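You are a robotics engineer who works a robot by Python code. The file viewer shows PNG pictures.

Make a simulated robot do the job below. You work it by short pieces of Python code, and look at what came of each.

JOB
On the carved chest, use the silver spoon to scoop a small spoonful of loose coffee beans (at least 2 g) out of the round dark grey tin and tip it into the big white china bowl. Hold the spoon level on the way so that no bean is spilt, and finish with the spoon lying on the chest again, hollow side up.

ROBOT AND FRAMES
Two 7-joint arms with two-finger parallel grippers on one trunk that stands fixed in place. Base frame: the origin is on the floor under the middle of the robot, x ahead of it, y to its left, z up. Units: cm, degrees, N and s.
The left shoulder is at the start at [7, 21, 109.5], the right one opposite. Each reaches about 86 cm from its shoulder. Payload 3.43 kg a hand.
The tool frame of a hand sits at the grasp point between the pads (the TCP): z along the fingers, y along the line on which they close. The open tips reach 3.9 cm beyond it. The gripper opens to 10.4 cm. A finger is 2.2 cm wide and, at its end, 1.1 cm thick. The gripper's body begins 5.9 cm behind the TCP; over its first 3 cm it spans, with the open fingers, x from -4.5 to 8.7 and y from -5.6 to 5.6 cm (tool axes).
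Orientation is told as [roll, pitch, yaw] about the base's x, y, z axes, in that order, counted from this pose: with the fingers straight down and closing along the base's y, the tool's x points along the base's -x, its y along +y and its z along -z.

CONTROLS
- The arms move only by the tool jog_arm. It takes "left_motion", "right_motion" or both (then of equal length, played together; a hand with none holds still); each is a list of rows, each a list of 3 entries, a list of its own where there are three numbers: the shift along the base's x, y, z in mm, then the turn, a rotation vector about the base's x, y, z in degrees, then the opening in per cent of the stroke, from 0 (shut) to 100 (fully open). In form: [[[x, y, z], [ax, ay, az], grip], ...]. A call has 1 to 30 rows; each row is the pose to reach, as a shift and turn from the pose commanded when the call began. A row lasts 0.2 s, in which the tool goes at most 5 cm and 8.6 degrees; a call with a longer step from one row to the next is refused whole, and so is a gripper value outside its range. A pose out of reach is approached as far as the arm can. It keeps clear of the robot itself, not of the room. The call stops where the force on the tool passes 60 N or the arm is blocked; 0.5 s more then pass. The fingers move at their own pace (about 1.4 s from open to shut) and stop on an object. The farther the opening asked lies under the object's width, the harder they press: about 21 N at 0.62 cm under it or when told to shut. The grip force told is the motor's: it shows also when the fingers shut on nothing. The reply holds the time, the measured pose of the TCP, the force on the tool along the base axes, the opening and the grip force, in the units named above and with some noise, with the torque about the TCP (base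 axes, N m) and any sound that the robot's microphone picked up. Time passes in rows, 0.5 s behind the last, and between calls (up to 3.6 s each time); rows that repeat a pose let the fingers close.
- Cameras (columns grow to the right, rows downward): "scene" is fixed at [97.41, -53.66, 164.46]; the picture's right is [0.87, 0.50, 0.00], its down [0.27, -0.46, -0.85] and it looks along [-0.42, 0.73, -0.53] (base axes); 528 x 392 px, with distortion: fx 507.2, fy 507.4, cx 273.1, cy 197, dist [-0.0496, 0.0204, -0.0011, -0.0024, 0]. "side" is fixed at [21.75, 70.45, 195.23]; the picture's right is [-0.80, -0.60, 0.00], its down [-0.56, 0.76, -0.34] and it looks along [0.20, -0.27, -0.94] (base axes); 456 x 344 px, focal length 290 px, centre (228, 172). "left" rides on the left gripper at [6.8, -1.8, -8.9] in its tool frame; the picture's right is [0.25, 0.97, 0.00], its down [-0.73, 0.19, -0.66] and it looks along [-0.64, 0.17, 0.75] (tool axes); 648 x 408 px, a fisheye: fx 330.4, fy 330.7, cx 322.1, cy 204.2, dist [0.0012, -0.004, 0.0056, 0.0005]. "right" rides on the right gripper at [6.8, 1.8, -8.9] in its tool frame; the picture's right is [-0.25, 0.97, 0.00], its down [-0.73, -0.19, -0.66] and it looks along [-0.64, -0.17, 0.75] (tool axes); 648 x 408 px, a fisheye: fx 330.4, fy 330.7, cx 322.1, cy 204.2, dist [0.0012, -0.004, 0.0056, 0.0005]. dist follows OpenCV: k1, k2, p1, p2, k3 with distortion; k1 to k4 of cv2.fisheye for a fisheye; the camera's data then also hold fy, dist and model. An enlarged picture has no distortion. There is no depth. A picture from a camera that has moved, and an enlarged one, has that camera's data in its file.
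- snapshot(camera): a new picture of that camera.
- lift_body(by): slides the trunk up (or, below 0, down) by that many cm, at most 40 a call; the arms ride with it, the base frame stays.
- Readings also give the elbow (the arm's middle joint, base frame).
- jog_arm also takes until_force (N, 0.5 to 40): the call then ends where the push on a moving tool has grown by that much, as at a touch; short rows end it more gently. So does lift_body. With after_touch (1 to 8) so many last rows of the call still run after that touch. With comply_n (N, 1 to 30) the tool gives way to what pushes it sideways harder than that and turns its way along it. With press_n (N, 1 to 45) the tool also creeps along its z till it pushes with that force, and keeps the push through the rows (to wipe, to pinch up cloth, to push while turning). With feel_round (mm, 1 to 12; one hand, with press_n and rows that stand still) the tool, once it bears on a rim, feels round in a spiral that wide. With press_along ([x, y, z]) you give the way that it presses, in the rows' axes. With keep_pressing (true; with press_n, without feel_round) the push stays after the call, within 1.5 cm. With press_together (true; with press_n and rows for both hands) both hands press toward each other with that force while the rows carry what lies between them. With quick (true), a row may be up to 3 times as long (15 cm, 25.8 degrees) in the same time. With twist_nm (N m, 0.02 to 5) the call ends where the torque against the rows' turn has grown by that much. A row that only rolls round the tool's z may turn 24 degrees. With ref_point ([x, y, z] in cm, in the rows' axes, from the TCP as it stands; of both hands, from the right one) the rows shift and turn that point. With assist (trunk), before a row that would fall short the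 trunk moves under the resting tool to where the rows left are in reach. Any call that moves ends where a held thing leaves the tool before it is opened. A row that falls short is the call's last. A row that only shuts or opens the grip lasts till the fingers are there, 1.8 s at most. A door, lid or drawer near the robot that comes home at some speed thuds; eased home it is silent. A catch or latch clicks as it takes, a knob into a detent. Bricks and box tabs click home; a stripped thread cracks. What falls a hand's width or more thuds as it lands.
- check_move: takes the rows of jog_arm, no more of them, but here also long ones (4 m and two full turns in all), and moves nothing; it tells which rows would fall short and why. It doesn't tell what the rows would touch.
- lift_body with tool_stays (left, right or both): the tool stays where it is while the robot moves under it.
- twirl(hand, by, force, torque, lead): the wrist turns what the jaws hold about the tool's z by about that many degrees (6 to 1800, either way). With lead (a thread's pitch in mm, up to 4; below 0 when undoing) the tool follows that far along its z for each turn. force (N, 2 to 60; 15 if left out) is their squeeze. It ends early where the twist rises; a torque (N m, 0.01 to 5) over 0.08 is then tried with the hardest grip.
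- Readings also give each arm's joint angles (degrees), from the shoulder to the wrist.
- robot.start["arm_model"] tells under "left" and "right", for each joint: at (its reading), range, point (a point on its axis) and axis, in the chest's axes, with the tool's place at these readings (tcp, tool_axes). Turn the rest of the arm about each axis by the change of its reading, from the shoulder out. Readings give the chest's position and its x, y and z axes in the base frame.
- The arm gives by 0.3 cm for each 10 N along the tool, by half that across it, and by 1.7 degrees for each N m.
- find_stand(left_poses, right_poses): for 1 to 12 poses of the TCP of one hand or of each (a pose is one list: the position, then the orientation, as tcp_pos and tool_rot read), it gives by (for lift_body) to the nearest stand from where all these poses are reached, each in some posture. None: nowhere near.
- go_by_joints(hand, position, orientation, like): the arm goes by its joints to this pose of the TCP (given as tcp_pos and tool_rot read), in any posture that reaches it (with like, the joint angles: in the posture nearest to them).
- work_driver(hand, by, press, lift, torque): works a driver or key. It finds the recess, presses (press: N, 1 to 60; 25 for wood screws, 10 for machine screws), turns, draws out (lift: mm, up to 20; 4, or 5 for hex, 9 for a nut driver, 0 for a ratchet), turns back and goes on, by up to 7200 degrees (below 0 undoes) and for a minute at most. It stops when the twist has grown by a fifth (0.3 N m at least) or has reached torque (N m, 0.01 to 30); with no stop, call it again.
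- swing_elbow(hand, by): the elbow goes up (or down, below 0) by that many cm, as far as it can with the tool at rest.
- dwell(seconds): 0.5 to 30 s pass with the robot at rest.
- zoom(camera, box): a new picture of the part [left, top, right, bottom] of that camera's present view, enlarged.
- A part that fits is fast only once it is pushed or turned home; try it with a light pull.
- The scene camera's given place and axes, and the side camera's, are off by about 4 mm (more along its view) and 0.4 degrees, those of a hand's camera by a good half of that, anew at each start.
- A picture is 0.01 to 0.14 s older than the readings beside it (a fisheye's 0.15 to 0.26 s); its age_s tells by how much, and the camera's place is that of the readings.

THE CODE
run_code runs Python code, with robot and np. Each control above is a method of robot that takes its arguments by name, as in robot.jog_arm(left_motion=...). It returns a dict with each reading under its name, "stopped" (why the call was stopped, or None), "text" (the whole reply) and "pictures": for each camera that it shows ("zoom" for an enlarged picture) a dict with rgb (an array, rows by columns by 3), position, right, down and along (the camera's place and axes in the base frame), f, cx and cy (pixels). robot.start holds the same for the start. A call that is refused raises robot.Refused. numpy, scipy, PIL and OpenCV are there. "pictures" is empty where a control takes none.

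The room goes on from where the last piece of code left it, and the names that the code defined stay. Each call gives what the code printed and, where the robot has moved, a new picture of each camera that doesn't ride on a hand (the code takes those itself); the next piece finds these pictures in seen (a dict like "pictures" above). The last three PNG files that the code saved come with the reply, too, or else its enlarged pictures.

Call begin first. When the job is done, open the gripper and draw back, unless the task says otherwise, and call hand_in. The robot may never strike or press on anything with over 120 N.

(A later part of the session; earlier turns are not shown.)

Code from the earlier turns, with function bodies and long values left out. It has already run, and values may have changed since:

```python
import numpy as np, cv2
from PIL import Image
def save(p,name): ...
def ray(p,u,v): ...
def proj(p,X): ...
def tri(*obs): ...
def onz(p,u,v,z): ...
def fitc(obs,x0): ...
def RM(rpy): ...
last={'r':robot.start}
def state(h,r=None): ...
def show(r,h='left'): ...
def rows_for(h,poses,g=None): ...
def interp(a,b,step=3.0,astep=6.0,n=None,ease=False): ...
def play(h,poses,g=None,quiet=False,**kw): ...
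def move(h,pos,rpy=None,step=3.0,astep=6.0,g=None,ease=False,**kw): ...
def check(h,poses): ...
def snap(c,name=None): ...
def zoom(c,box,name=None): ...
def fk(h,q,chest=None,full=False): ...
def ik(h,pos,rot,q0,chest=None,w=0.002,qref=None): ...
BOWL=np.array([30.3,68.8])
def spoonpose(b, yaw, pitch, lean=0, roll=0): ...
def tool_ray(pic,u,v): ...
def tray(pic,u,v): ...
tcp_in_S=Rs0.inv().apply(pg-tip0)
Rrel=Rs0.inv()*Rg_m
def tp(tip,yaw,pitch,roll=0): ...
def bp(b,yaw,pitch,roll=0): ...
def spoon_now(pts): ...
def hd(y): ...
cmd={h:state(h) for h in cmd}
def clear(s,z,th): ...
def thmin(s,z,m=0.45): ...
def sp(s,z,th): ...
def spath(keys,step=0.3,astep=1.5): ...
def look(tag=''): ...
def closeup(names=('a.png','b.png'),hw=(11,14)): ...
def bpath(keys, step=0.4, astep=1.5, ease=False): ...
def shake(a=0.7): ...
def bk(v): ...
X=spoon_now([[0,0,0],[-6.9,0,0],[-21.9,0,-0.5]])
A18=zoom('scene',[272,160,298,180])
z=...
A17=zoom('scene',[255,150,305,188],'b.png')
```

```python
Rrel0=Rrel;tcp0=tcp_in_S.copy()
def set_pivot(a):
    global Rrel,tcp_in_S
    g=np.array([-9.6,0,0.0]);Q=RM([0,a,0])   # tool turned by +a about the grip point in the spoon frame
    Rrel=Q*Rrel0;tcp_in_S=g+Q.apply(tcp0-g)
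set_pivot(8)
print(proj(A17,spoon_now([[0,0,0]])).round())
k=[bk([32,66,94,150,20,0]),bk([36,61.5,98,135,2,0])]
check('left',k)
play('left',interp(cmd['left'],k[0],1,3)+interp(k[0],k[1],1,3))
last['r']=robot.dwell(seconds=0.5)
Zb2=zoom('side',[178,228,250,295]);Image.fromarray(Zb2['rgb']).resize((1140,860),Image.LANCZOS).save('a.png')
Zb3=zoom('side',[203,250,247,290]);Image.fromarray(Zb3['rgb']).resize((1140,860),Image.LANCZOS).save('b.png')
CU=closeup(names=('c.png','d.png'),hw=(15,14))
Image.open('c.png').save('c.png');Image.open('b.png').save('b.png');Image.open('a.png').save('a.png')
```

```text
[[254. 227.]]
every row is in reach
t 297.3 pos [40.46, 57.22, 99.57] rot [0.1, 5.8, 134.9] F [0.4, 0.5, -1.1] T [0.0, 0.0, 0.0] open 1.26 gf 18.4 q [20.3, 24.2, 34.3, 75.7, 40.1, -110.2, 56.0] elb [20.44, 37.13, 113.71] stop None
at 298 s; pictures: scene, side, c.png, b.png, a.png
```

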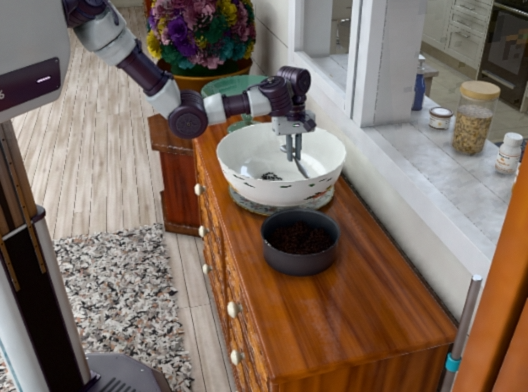

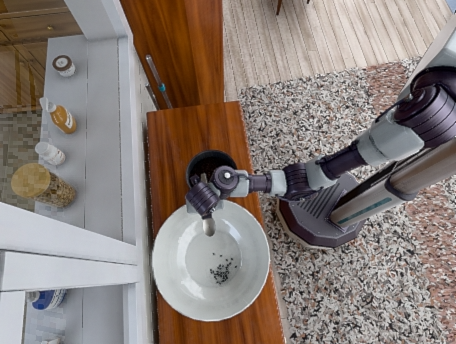

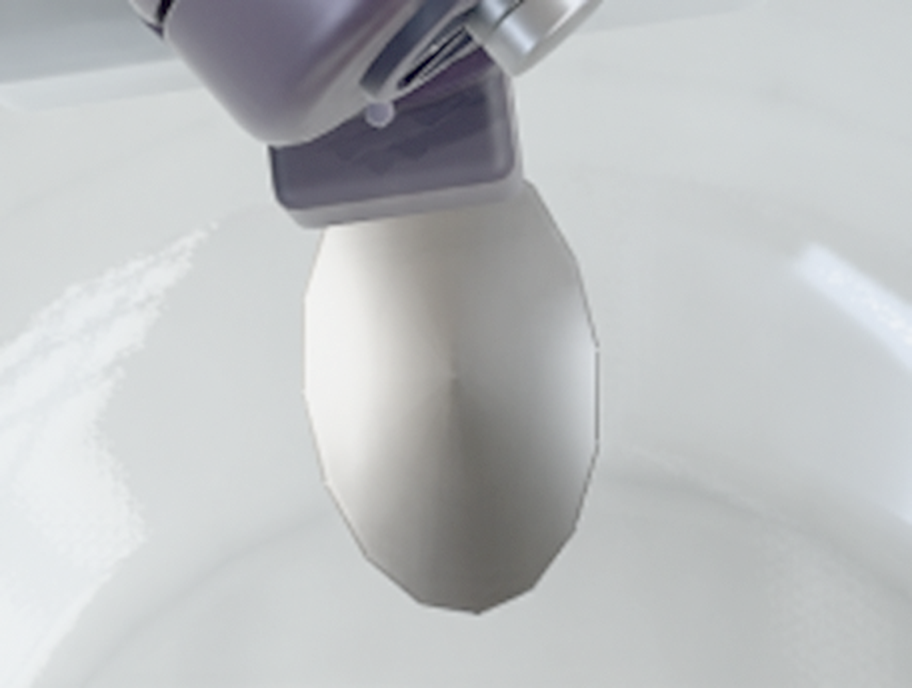

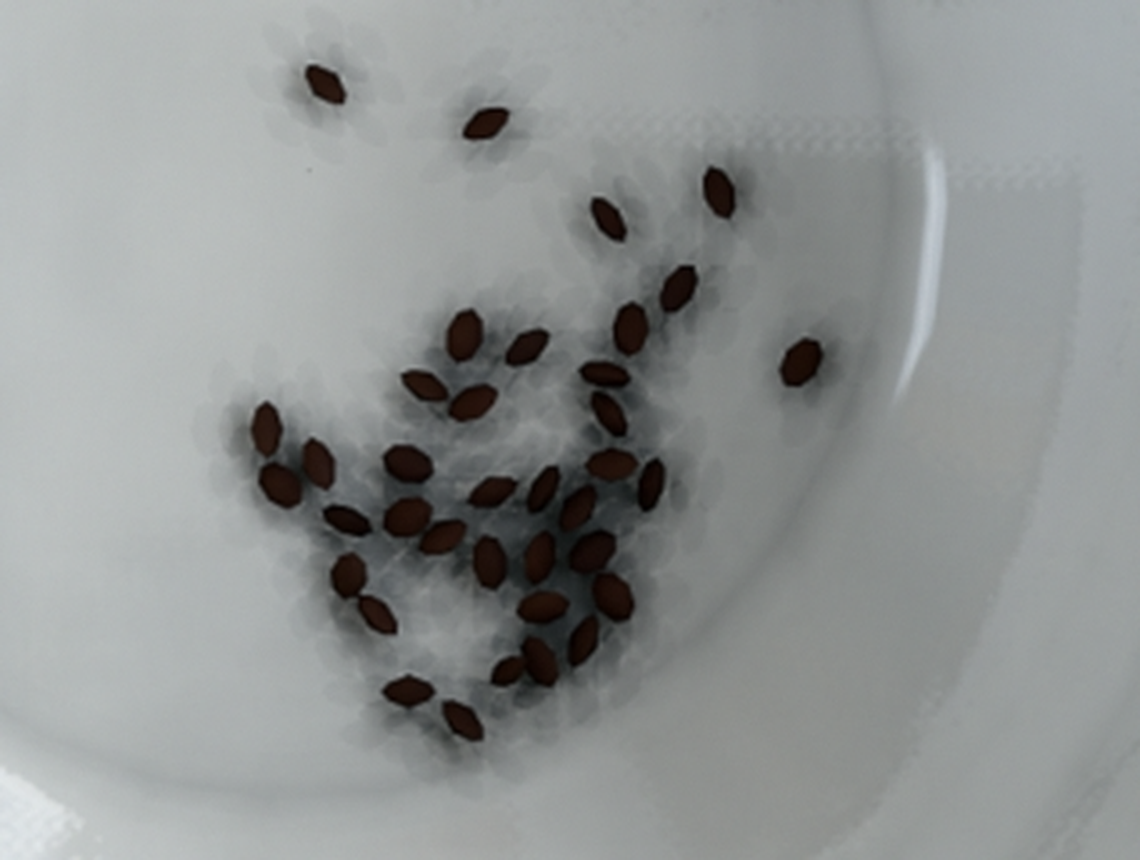

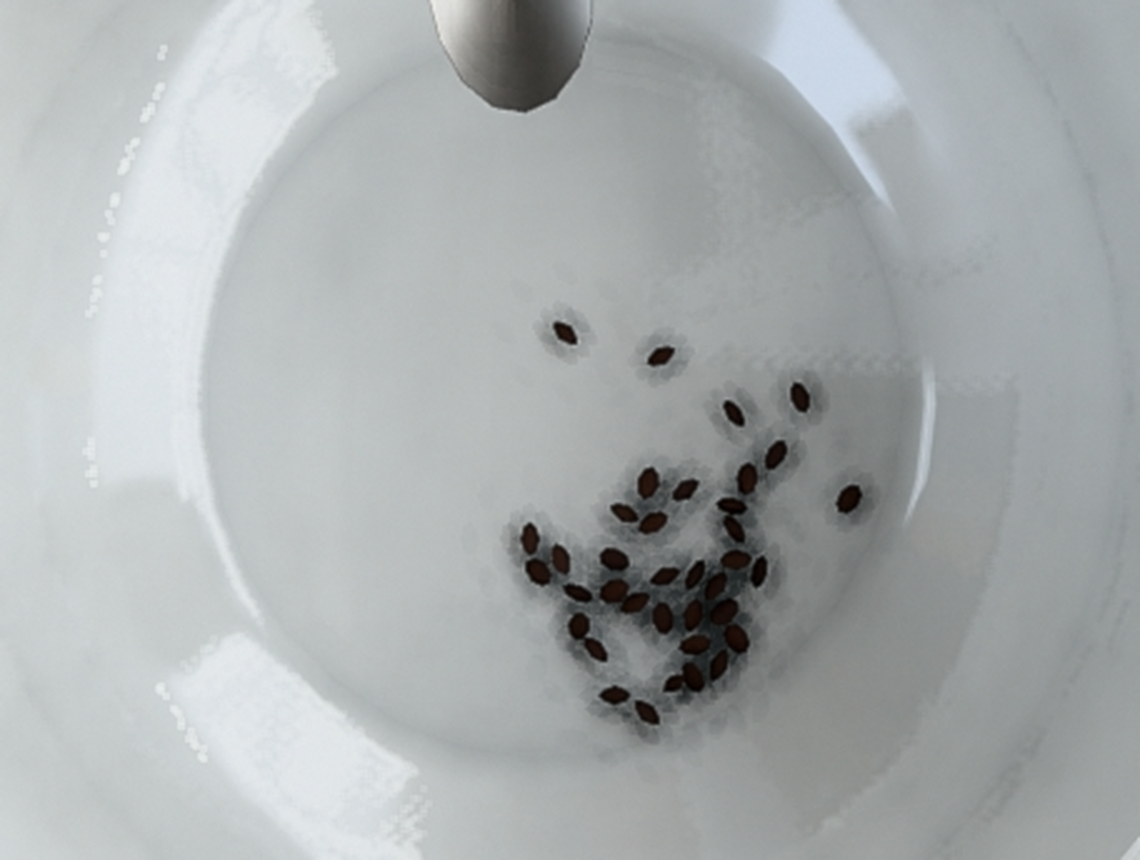

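```python
TIPF=np.array([78.6,34.3])
ks=[bk([48,46,97.5,115,0,0]),bk([56,41,92,85,0,0]),tp([73,34.5,89.5],22,0)]
check('left',ks)
ps=interp(cmd['left'],ks[0],1.8,4)+interp(ks[0],ks[1],1.8,4)+interp(ks[1],ks[2],1.8,4)
for p_,R_ in ps[::3]:
    Rs=R_*Rrel.inv();W=p_+Rs.apply(np.array([[0,0,-1],[-21.9,0,-1]])-tcp_in_S);print(W.round(1).tolist(),np.linalg.norm(W[:,:2]-BOWL,axis=1).round(1))
play('left',ps)
last['r']=robot.dwell(seconds=0.5)
A20=zoom('scene',[270,235,390,300],'a.png')
A21=zoom('side',[165,105,245,165],'b.png')
X=spoon_now([[0,0,0],[-21.9,0,-0.5]]);print(X.round(2),proj(A20,X).round(),proj(A21,X).round())
```

```text
left hand would fall short: row 3 (row 3: the arm is stretched; short by 2.0 cm and 12.0 degrees; the last pose is in reach with the trunk moved by -5.0 cm; with assist the robot looks for a place from which the rows are in reach)
[[34.8, 62.6, 96.8], [49.7, 46.6, 97.5]] [ 7.7 29.5]
[[38.2, 58.6, 96.7], [51.6, 41.3, 97.2]] [12.9 34.8]
[[41.8, 54.6, 96.6], [53.5, 36.1, 96.9]] [18.3 40.1]
[[45.4, 50.5, 96.5], [55.2, 30.9, 96.6]] [23.7 45.4]
[[48.9, 48.1, 95.1], [55.5, 27.3, 95.1]] [27.8 48.6]
[[52.6, 46.4, 93.1], [55.0, 24.7, 93.1]] [31.6 50.6]
[[56.3, 44.4, 91.0], [54.4, 22.6, 91.0]] [35.7 52.1]
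[[59.8, 43.3, 90.5], [53.5, 22.3, 90.5]] [39. 52.]
[[63.3, 41.8, 90.1], [52.8, 22.6, 90.1]] [42.6 51.4]
[[66.5, 39.9, 89.6], [52.3, 23.3, 89.6]] [46.3 50.6]
[[69.5, 37.8, 89.1], [52.2, 24.4, 89.1]] [50.  49.5]
[[72.2, 35.3, 88.7], [52.5, 25.8, 88.7]] [53.6 48.4]
OFF clock: 306.3
left_tcp_pos: [62.73, 31.66, 91.18]
left_tool_rot: [0.0, 3.7, 33.5]
left_force: [0.1, 0.0, -0.1]
left_wrist_torque: [-0.02, 0.0, 0.02]
left_opening: 1.26
left_grip_force: 18.3
left_joint angles: [53.1, 9.0, 7.9, 16.5, -1.5, -73.3, 23.0]
left_elbow: [36.85, 27.32, 123.96]
left hand out of reach, approached as far as the arm can: row 3 (row 3: the arm is stretched; short by 0.7 cm and 4.0 degrees)
right_tcp_pos: [44.61, 0.4, 158.37]
right_tool_rot: [-0.1, 0.1, 0.1]
right_force: [-1.1, -0.8, -1.0]
right_wrist_torque: [-0.03, -0.01, -0.02]
right_opening: 10.4
right_grip_force: 0.1
right_joint angles: [163.1, -14.3, -145.1, 67.1, -59.5, 91.6, 157.8]
right_elbow: [19.12, -10.34, 174.56]
left joints allow a turn about the tool's z of: [200.0, -160.0]
trunk travel left (down, up): [-92.2, 1.8]
chest position: [0.57, 0.22, 143.01]
chest axes: [[1.0, 0.0, -0.0038], [0.0, 1.0, -0.0015], [0.0038, 0.0015, 1.0]]
t 306.3 pos [62.73, 31.66, 91.18] rot [0.0, 3.7, 33.5] F [0.1, 0.0, -0.1] T [-0.02, 0.0, 0.02] open 1.26 gf 18.3 q [53.1, 9.0, 7.9, 16.5, -1.5, -73.3, 23.0] elb [36.85, 27.32, 123.96] stop None
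left hand out of reach, approached as far as the arm can: row 3 (row 3: the arm is stretched; short by 0.7 cm and 4.0 degrees)
[[70.62 37.02 89.89]
 [52.37 24.91 89.35]] [[424. 150.]
 [ 13. 176.]] [[ 89. 139.]
 [396. 158.]]
at 307 s; pictures: scene, side, a.png, b.png
```

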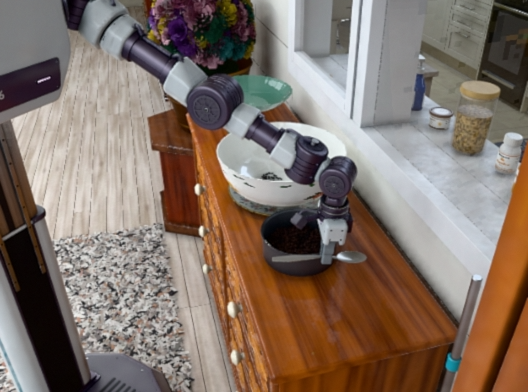

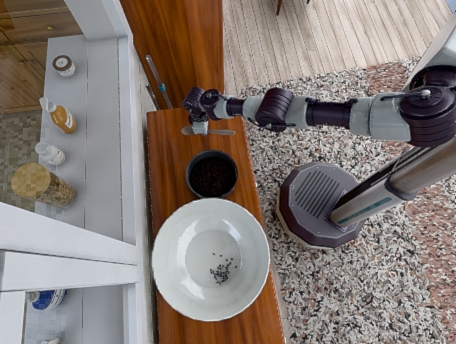

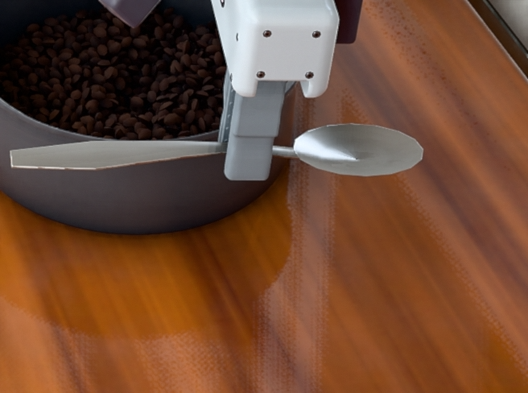

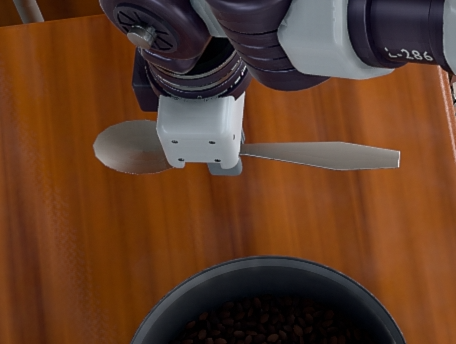

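```python
t_=tri((A20,423,153),(A21,93,147));e_=tri((A20,10,159),(A21,400,159));print(t_,e_)
ang=np.degrees(np.arcsin((e_[0][2]-t_[0][2]+0.5)/21.9));print('nose down by',ang)
set_pivot(8-ang)
print(spoon_now([[0,0,0],[-21.9,0,-0.5]]).round(2))
r=robot.lift_body(by=-15,tool_stays='left');last['r']=r;show(r)
r=robot.dwell(seconds=0.5);last['r']=r;cmd={h:state(h) for h in cmd}
k=tp([76,34,85],18,0);check('left',[k])
play('left',interp(cmd['left'],k,1,3))
r=robot.lift_body(by=-13,tool_stays='left');last['r']=r;show(r)
r=robot.dwell(seconds=0.5);last['r']=r;cmd={h:state(h) for h in cmd}
check('left',[tp([*TIPF,82],18,0),tp([*TIPF,78.8],18,0)])
```

```text
(array([70.36, 37.21, 89.42]), [0.15, 0.15]) (array([51.93, 25.18, 90.09]), [0.1, 0.1])
nose down by 3.0624653902225747
[[70.61 37.02 89.37]
 [52.37 24.9  90.01]]
t 309.8 pos [62.54, 31.51, 91.43] rot [0.0, 3.7, 33.5] F [0.7, 0.3, -1.4] T [-0.02, -0.02, -0.01] open 1.26 gf 18.2 q [46.0, 7.2, 10.2, 60.3, -2.9, -109.9, 24.2] elb [34.3, 26.05, 105.37] stop None
every row is in reach
t 312.0 pos [67.0, 30.83, 86.21] rot [-0.5, 0.9, 18.4] F [-0.4, 0.5, -0.6] T [0.0, 0.02, 0.02] open 1.26 gf 18.2 q [54.9, 8.5, 6.3, 32.7, -7.9, -88.6, 15.7] elb [37.38, 26.77, 109.97] stop None
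t 314.7 pos [66.99, 30.97, 86.28] rot [-0.4, 0.8, 18.6] F [0.0, 0.2, -0.9] T [0.0, -0.02, -0.03] open 1.26 gf 18.8 q [57.6, 7.4, 9.5, 53.0, -9.9, -111.5, 16.4] elb [38.26, 25.82, 98.26] stop None
every row is in reach
at 315 s; pictures: scene, side
```

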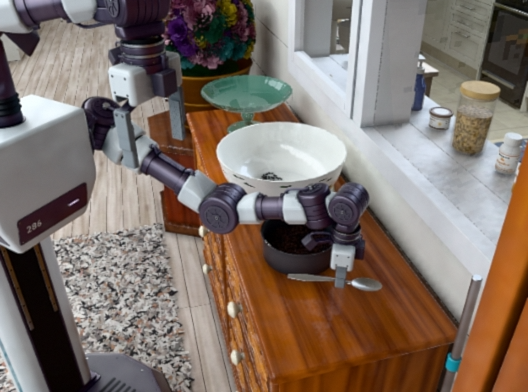

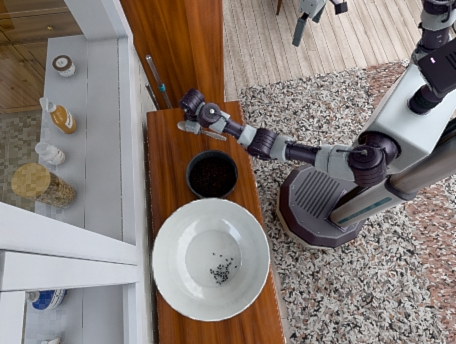

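```python
play('left',interp(cmd['left'],tp([*TIPF,80.3],18,0),0.7,2,ease=True))
r=play('left',interp(cmd['left'],tp([*TIPF,78.7],18,0),0.08,2),until_force=2.5)
last['r']=robot.dwell(seconds=1);show(last['r'])
A22=zoom('scene',[290,270,405,330],'a.png')
B=zoom('left',[200,40,420,310],'b.png')
print(spoon_now([[0,0,0],[-21.9,0,-0.5]]).round(2))
```

```text
t 318.1 pos [69.65, 31.08, 81.55] rot [0.2, 0.6, 17.5] F [0.1, 0.9, -0.3] T [0.0, -0.03, -0.02] open 1.26 gf 19.0 q [63.9, 9.0, 5.1, 30.5, -8.2, -95.1, 15.4] elb [39.96, 26.57, 101.8] stop None
clock: 322.4
left_tcp_pos: [69.63, 31.1, 80.31]
left_tool_rot: [0.1, 0.6, 17.5]
left_force: [0.8, 1.0, 0.2]
left_wrist_torque: [0.0, -0.07, 0.01]
left_opening: 1.26
left_grip_force: 18.2
left_joint angles: [64.1, 9.0, 4.7, 27.7, -7.8, -92.5, 15.1]
left_elbow: [39.78, 26.72, 102.09]
right_tcp_pos: [44.68, 0.39, 130.43]
right_tool_rot: [-0.1, 0.2, 0.1]
right_force: [0.6, -0.4, 0.4]
right_wrist_torque: [0.01, -0.02, 0.01]
right_opening: 10.4
right_grip_force: 0.0
right_joint angles: [163.1, -14.0, -145.1, 67.4, -58.1, 91.4, 159.1]
right_elbow: [19.37, -10.91, 146.39]
left joints allow a turn about the tool's z of: [200.0, -180.0]
trunk travel left (down, up): [-64.1, 29.9]
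chest position: [0.48, 0.13, 114.98]
chest axes: [[1.0, 0.0, -0.0042], [0.0, 1.0, -0.0013], [0.0042, 0.0013, 1.0]]
stopped in row 19 (left hand): the force on the tool changed by as much as was asked; the commanded pose now lies on the row's line, as far along as the tool got
t 322.4 pos [69.63, 31.1, 80.31] rot [0.1, 0.6, 17.5] F [0.8, 1.0, 0.2] T [0.0, -0.07, 0.01] open 1.26 gf 18.2 q [64.1, 9.0, 4.7, 27.7, -7.8, -92.5, 15.1] elb [39.78, 26.72, 102.09] stop stopped in row 19 (left hand): the force on the tool changed by as much as was asked; the commanded pose now lies on the row's line, as far along as the tool got
t 323.4 pos [69.63, 31.08, 80.31] rot [0.2, 0.6, 17.5] F [-0.5, 1.7, 1.5] T [0.03, -0.01, 0.03] open 1.26 gf 18.5 q [64.2, 9.0, 4.5, 27.4, -7.7, -92.4, 15.1] elb [39.93, 26.92, 102.4] stop None
[[78.71 34.13 79.04]
 [57.84 27.51 78.49]]
at 323 s; pictures: scene, side, a.png, b.png
```

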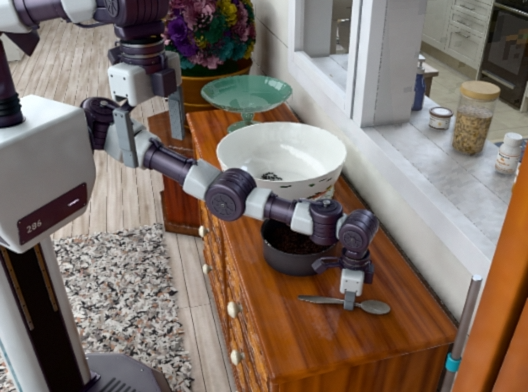

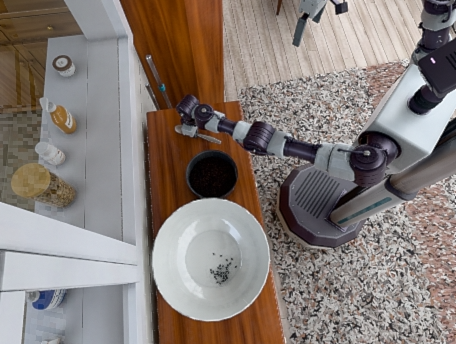

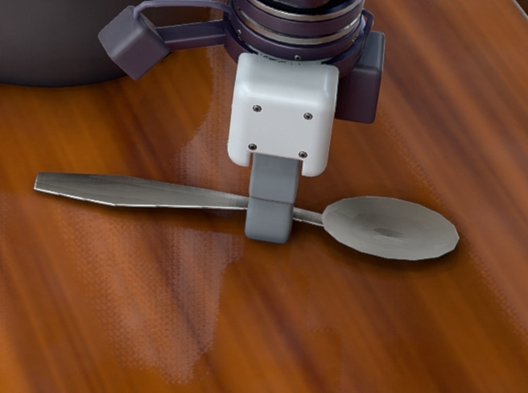

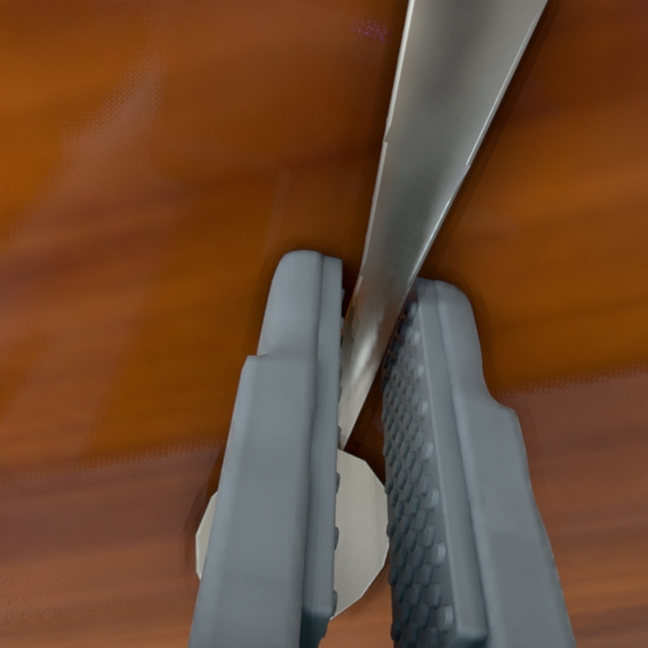

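```python
p0,R0_=cmd['left'];up=np.array([0,0,1.])
play('left',[(p0+0.12*up,R0_)]*2,quiet=True)
play('left',[(p0+0.15*up,R0_)]*3,g=17)
play('left',[(p0+0.5*up,R0_)]*3,g=25)
play('left',interp(cmd['left'],(p0+4.5*up,R0_),0.6))
play('left',[cmd['left']]*2,g=50,quiet=True)
r=robot.lift_body(by=18);last['r']=r;show(r);cmd={h:state(h) for h in cmd}
check('left',[([56,22,106],[0,-30,10])])
move('left',[64,27,103],[0,-18,15],step=2,astep=4,g=100)
move('left',[54,20,105],[0,-32,10],step=2,astep=4)
last['r']=robot.dwell(seconds=2)
F1=zoom('scene',[215,175,415,335],'a.png')
F2=zoom('side',[140,95,290,260],'b.png')
F3=zoom('scene',[290,280,405,330],'c.png')
```

```text
t 324.8 pos [69.61, 31.17, 80.38] rot [0.0, 0.8, 17.4] F [-0.2, -0.2, 0.3] T [-0.03, 0.01, -0.01] open 1.79 gf 0.1 q [64.4, 9.1, 4.7, 27.4, -7.8, -92.7, 15.0] elb [39.91, 26.79, 102.41] stop None
t 325.7 pos [69.58, 31.15, 80.75] rot [0.0, 0.9, 17.4] F [0.0, -1.1, 0.7] T [0.02, 0.04, 0.03] open 2.52 gf 0.1 q [64.3, 9.0, 4.9, 28.3, -7.9, -93.6, 15.1] elb [39.88, 26.99, 102.38] stop None
t 327.4 pos [69.59, 31.09, 84.78] rot [0.0, 0.8, 17.4] F [0.1, 0.0, 0.5] T [0.02, -0.01, 0.0] open 2.52 gf 0.1 q [64.1, 8.8, 6.1, 36.2, -8.8, -101.4, 15.6] elb [39.89, 26.91, 102.16] stop None
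t 331.2 pos [69.65, 31.11, 102.75] rot [0.0, 0.9, 17.4] F [-0.6, 0.1, 1.2] T [-0.02, 0.01, -0.01] open 5.17 gf 0.1 q [64.2, 8.7, 6.0, 36.5, -8.1, -101.7, 15.0] elb [39.76, 26.55, 120.08] stop None
every row is in reach
t 333.3 pos [63.84, 26.99, 102.87] rot [0.1, -18.1, 15.3] F [0.8, -0.5, -0.1] T [-0.01, 0.02, -0.01] open 10.43 gf 0.0 q [38.8, 3.7, 5.4, 86.8, -10.7, -107.9, 18.3] elb [31.62, 23.47, 106.88] stop None
t 335.2 pos [53.84, 20.23, 104.9] rot [0.0, -32.1, 10.2] F [-0.1, 0.2, 0.3] T [-0.01, 0.01, 0.02] open 10.43 gf 0.0 q [20.5, 0.7, -2.1, 120.7, -15.4, -110.2, 25.4] elb [22.19, 21.17, 100.57] stop None
at 337 s; pictures: scene, side, a.png, b.png, c.png
```

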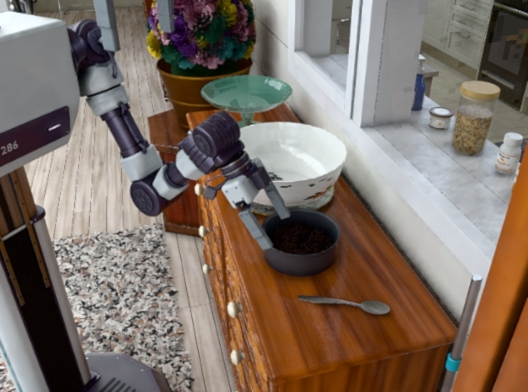

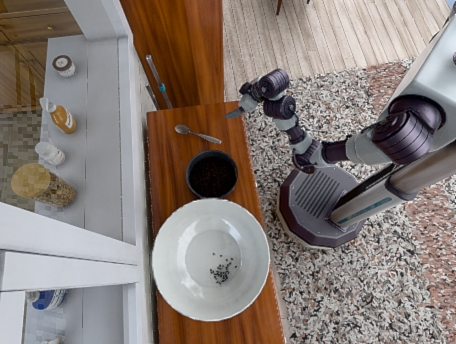

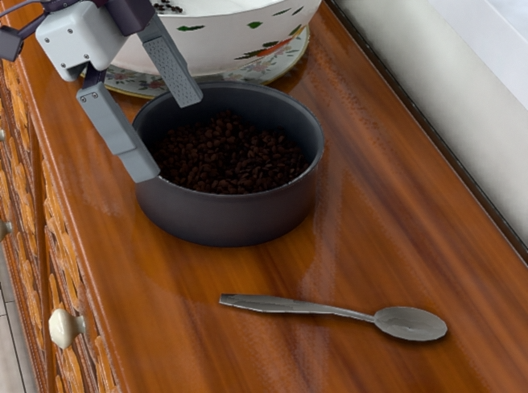

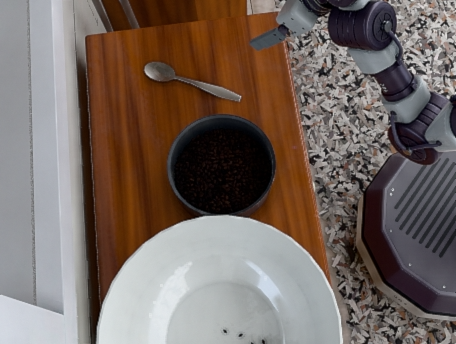

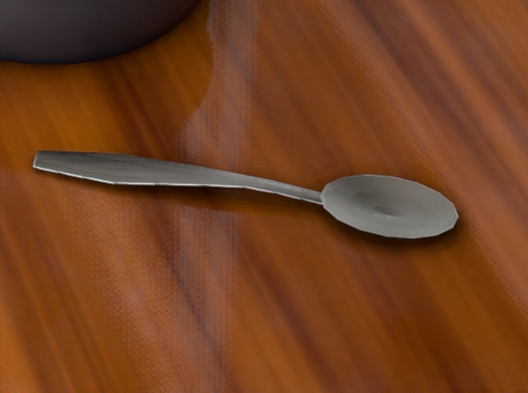

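```python
move('left',[54,12,106],[0,-34,5],step=2,astep=4)
def br(p,n):
    im=(255*(p['rgb']/255.)**0.7).astype(np.uint8);Image.fromarray(im).resize((im.shape[1]*2,im.shape[0]*2),Image.LANCZOS).save(n)
br(zoom('scene',[225,180,365,285]),'a.png')
br(zoom('side',[165,140,260,215]),'b.png')
br(zoom('side',[145,195,280,325]),'c.png')
```

```text
t 338.7 pos [53.8, 12.09, 106.12] rot [0.1, -33.9, 5.0] F [0.1, -0.1, 0.3] T [0.0, 0.04, -0.02] open 10.43 gf 0.0 q [22.7, -1.0, -13.9, 120.2, -18.4, -111.1, 34.8] elb [23.53, 19.49, 101.28] stop None
at 339 s; pictures: scene, side, a.png, b.png, c.png
```

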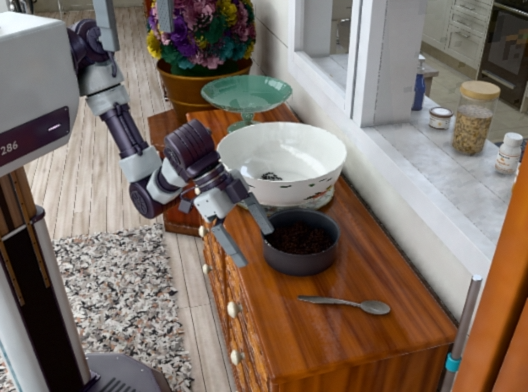

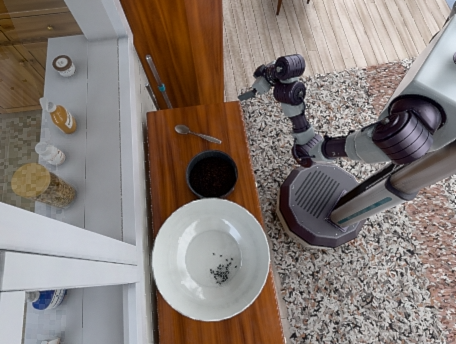

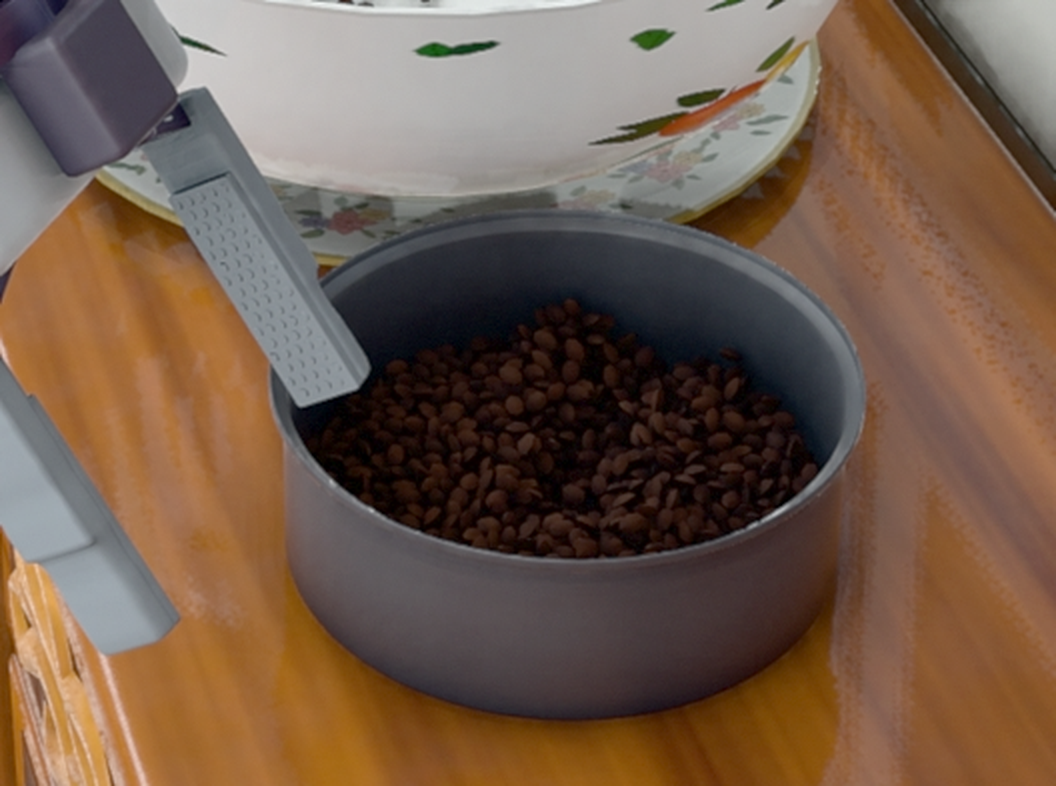

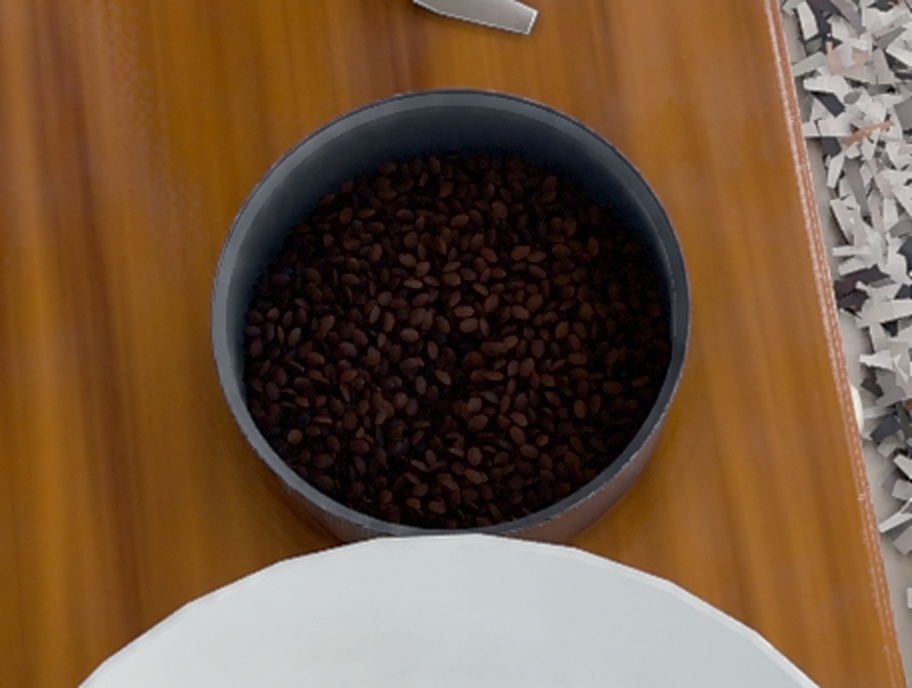

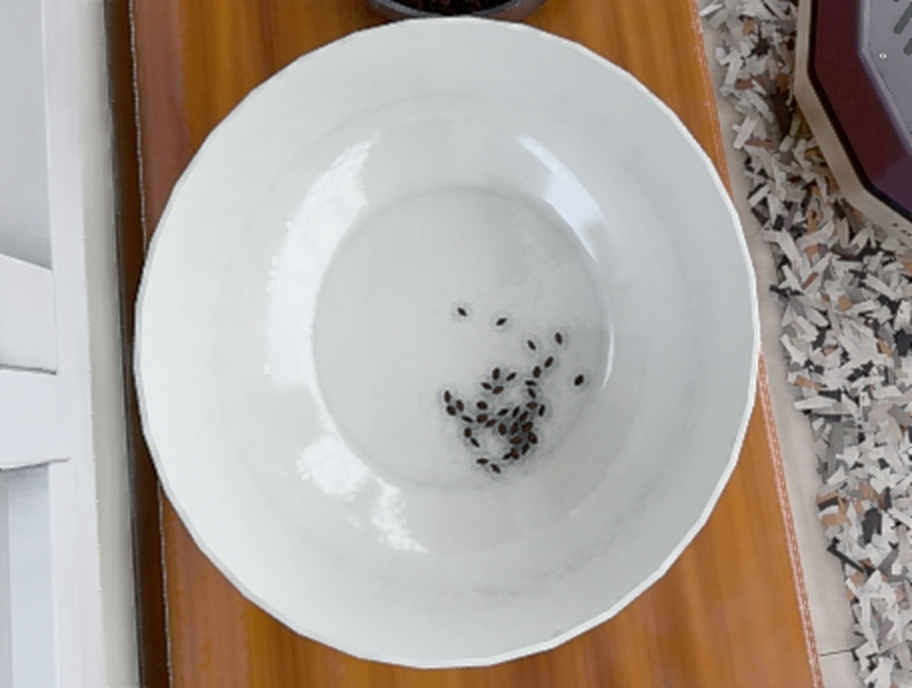

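Request:
hand_in()

```text
Handed in.
```

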